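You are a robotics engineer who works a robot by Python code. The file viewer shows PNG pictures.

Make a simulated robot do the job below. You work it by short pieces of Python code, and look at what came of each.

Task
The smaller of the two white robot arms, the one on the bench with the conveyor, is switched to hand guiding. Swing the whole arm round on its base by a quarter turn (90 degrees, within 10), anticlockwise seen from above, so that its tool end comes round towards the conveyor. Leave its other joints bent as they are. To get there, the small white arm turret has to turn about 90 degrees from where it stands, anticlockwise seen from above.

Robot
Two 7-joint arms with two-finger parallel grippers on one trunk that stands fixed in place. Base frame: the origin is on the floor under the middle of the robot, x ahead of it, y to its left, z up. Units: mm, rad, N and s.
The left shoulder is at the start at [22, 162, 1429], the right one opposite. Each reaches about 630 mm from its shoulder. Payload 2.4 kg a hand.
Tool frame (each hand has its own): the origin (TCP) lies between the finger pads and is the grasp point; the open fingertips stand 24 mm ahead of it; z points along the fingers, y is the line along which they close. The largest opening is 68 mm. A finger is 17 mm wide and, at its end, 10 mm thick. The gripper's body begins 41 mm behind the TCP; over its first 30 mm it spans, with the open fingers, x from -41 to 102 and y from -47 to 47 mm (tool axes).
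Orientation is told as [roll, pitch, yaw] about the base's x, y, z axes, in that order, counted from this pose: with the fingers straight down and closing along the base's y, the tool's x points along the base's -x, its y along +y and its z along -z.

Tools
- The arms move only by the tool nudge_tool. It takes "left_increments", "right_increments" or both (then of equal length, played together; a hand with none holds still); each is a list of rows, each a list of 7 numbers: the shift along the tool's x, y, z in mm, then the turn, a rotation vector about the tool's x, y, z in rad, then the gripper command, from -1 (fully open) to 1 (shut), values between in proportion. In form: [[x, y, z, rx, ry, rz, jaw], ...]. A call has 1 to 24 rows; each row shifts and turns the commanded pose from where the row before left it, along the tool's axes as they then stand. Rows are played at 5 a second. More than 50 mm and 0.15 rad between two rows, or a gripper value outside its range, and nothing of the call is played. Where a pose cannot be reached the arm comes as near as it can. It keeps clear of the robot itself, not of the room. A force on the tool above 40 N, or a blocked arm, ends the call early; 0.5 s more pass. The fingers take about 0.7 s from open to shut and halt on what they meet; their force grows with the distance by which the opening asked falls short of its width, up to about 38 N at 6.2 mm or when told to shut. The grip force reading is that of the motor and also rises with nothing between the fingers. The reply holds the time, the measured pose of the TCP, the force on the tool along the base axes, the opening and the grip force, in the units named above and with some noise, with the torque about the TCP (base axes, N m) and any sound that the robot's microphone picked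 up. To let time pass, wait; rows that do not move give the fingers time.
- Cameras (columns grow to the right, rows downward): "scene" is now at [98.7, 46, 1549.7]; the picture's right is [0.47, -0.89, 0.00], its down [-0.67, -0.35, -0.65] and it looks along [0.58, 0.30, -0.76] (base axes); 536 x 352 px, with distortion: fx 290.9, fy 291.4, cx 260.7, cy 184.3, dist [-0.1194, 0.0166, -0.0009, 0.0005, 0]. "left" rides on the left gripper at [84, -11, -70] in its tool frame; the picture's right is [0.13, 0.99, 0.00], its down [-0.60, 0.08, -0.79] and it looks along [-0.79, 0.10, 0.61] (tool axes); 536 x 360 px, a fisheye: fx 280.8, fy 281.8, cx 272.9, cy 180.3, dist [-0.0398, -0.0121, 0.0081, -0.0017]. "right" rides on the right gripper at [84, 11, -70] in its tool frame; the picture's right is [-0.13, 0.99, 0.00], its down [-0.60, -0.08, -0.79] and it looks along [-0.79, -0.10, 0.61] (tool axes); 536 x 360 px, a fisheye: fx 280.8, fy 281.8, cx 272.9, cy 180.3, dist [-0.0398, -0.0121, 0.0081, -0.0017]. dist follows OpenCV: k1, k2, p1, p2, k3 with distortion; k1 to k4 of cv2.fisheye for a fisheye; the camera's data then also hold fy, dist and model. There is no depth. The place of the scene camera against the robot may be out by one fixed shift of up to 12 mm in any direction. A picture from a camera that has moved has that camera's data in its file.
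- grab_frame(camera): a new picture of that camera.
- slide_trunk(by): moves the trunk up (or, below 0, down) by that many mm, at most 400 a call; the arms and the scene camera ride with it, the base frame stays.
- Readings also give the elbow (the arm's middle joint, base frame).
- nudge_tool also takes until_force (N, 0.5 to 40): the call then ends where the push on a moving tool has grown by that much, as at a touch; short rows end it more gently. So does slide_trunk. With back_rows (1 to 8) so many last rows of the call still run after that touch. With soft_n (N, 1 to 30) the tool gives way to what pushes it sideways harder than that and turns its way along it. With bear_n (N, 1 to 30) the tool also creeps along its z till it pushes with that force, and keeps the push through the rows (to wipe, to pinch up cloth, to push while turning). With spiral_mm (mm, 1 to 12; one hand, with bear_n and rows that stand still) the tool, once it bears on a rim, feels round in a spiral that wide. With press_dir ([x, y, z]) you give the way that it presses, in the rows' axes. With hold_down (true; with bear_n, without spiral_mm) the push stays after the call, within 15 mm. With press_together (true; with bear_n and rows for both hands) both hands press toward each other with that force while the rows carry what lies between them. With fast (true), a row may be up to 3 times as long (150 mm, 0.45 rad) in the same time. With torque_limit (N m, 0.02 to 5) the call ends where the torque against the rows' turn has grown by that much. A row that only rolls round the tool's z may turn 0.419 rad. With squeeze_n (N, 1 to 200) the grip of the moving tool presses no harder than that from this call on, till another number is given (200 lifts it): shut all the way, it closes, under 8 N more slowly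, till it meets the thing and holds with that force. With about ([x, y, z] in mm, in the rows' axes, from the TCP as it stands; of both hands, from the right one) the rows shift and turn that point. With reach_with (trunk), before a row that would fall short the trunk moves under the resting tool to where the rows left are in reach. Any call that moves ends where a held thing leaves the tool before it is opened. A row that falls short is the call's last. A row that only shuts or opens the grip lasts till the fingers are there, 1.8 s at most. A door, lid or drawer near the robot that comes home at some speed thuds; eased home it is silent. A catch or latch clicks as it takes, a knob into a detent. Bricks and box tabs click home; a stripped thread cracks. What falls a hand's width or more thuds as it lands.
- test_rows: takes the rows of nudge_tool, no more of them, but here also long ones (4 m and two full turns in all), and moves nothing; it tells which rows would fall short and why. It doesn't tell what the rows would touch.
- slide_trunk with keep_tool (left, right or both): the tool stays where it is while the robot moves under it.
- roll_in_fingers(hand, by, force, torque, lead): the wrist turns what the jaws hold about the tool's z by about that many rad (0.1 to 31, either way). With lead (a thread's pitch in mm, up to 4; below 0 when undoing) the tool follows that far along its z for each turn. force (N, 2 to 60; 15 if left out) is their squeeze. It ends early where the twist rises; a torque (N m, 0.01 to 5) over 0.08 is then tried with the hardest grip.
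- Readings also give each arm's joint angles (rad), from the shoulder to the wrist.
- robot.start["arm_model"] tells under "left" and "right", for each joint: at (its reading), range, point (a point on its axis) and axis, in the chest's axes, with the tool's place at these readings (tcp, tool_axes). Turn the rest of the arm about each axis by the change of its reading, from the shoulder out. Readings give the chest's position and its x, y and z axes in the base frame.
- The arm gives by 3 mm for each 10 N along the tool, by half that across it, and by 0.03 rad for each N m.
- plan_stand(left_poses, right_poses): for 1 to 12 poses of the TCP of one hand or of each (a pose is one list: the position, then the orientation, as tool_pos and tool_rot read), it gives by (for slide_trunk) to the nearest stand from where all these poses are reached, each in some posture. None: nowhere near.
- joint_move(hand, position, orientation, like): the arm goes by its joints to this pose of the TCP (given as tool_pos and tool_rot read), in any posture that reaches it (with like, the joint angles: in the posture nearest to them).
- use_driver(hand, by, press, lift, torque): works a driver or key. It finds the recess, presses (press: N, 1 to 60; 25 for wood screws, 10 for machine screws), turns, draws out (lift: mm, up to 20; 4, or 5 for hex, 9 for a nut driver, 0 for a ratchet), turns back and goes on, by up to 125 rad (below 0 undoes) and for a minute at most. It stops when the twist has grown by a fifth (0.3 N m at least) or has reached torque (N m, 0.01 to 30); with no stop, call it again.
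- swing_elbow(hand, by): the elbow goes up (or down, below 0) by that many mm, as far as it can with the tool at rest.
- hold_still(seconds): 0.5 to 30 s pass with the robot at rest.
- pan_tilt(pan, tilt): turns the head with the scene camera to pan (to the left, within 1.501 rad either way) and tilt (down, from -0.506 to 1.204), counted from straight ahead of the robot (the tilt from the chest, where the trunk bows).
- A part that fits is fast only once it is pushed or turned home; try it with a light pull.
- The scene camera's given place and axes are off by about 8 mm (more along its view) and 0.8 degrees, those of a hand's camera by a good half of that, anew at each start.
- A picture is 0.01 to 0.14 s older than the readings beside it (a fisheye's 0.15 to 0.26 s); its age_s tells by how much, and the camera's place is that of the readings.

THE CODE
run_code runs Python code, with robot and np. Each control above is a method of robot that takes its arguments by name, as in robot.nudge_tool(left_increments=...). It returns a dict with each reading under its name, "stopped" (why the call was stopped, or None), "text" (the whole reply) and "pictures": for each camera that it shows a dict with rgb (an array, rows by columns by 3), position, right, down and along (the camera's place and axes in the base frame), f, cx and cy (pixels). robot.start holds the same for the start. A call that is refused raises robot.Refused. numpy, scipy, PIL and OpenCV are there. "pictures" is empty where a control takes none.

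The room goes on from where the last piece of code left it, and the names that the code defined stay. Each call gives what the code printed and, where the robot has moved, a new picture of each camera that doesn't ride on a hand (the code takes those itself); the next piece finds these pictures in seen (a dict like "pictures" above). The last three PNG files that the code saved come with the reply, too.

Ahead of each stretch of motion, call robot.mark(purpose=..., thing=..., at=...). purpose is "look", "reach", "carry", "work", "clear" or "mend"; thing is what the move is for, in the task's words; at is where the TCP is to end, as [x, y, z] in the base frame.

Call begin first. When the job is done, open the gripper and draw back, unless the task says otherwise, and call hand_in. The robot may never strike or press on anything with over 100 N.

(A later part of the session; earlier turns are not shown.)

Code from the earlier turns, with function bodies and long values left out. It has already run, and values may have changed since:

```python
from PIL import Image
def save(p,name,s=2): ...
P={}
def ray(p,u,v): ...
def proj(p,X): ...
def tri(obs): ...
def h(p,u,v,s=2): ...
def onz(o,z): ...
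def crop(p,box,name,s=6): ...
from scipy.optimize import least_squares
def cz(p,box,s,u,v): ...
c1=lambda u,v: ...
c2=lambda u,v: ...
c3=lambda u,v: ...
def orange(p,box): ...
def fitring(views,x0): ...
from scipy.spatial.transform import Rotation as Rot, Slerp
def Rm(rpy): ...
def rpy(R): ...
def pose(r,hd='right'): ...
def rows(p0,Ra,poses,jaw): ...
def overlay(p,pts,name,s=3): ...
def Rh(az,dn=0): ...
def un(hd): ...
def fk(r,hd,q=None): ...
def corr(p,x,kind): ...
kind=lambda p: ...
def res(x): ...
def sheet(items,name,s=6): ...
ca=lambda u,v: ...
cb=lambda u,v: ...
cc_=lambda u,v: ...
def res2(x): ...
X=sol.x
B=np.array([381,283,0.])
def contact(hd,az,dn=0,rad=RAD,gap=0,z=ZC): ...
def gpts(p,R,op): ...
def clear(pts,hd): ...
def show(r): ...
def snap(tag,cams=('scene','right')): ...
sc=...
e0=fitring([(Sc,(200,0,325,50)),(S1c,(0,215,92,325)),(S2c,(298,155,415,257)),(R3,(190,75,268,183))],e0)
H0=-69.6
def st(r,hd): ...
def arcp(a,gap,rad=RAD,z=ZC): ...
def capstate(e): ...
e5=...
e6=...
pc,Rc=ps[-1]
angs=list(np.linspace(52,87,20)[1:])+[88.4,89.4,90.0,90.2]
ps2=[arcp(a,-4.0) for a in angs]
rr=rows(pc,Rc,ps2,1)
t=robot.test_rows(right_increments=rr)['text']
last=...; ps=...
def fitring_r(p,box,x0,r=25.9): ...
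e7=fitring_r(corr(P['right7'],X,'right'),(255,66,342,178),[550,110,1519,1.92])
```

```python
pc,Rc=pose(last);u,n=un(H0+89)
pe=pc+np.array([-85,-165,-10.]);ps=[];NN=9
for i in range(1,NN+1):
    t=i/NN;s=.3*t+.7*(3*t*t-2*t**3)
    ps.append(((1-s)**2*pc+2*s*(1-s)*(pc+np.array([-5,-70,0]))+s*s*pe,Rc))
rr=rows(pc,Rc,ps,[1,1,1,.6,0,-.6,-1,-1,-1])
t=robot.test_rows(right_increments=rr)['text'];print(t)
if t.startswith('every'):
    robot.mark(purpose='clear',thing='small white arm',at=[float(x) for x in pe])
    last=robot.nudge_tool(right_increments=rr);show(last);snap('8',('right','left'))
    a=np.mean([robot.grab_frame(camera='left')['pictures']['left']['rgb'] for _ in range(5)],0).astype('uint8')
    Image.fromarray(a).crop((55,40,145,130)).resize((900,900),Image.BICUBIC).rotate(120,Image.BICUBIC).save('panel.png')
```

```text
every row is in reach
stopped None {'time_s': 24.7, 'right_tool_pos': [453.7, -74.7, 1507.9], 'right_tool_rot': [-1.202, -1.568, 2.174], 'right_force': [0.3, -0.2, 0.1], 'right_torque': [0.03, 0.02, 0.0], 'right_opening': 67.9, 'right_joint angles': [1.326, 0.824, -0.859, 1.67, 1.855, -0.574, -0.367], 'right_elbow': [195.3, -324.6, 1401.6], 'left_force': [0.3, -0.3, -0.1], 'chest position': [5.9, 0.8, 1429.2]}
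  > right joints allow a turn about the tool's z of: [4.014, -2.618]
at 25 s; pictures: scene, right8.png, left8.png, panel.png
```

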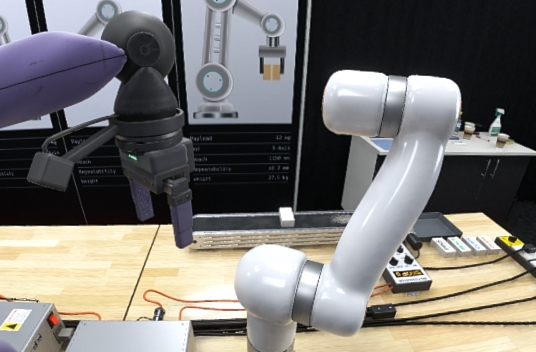

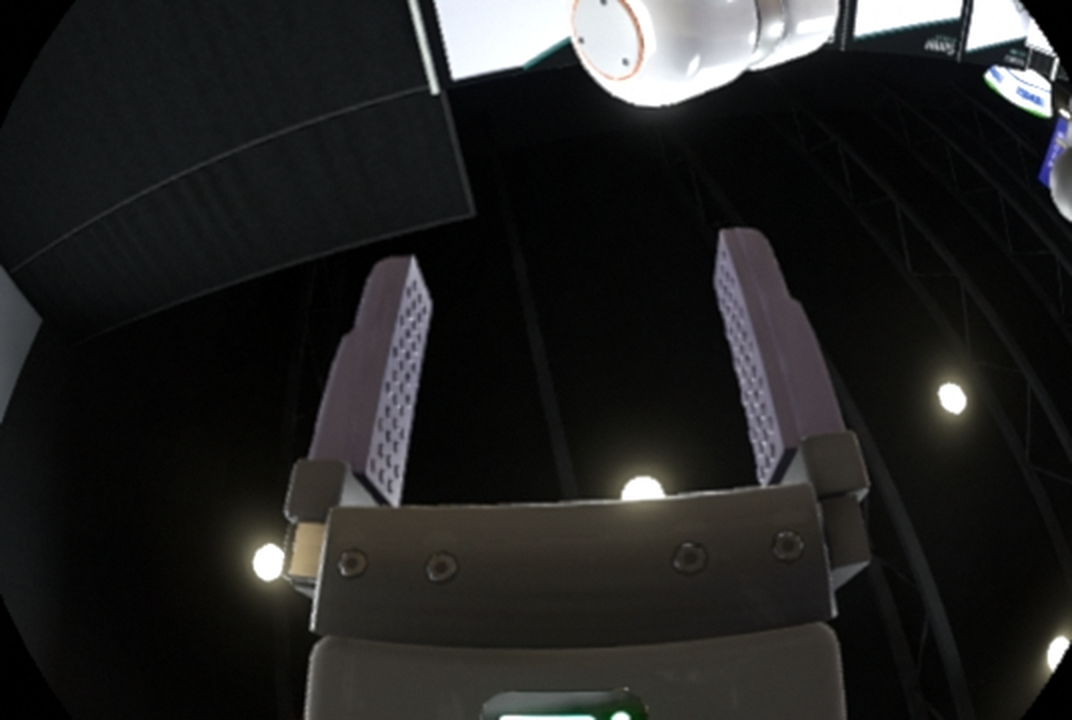

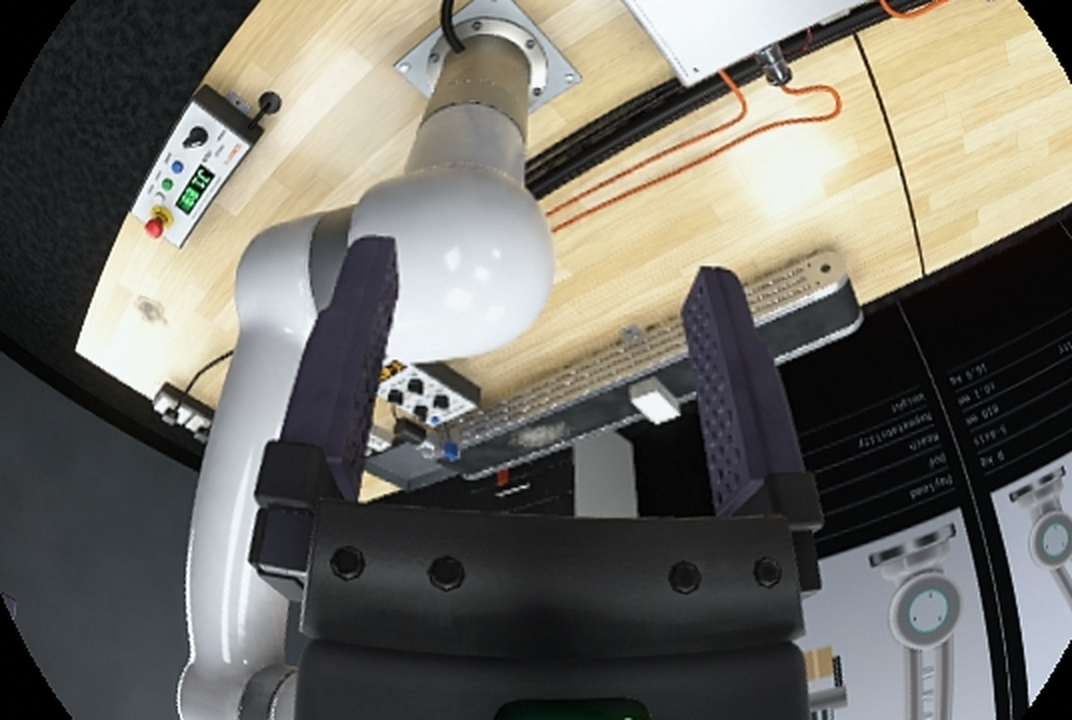

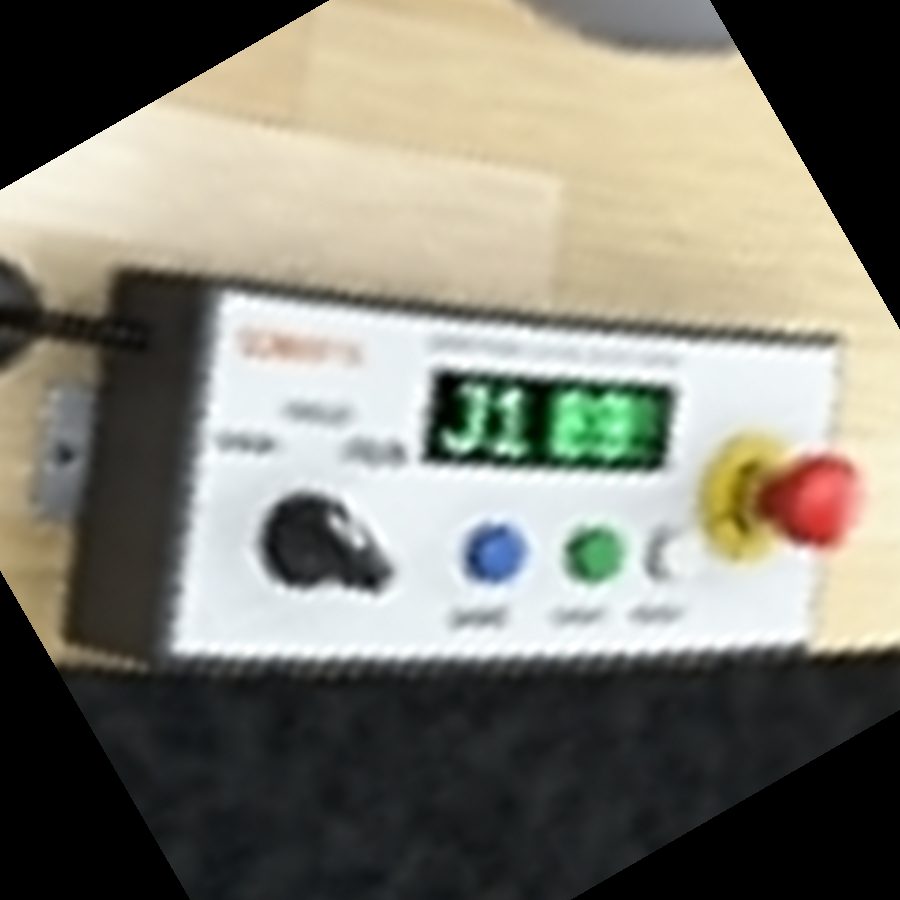

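```python
def rotB(p,a): return B+Rot.from_euler('z',a,degrees=True).apply(np.array(p)-B)
print('wrist cap predicted (seen near 8,196):',proj(corr(P['right6'],X,'right'),rotB([413,-194,1471],51.5))*2+.5)
print('elbow screws predicted (seen 603,2 / 581,40 / 626,62):',proj(corr(P['right8'],X,'right'),rotB([s[0] for s in sc],89))*2+.5)
```

```text
wrist cap predicted (seen near 8,196): [[ 19.33  187.043]]
elbow screws predicted (seen 603,2 / 581,40 / 626,62): [[613.733   6.66 ]
 [591.867  46.539]
 [636.707  68.205]]
at 25 s; pictures: none, as the robot has not moved
```

Request:
hand_in()

```text
Handed in.
```

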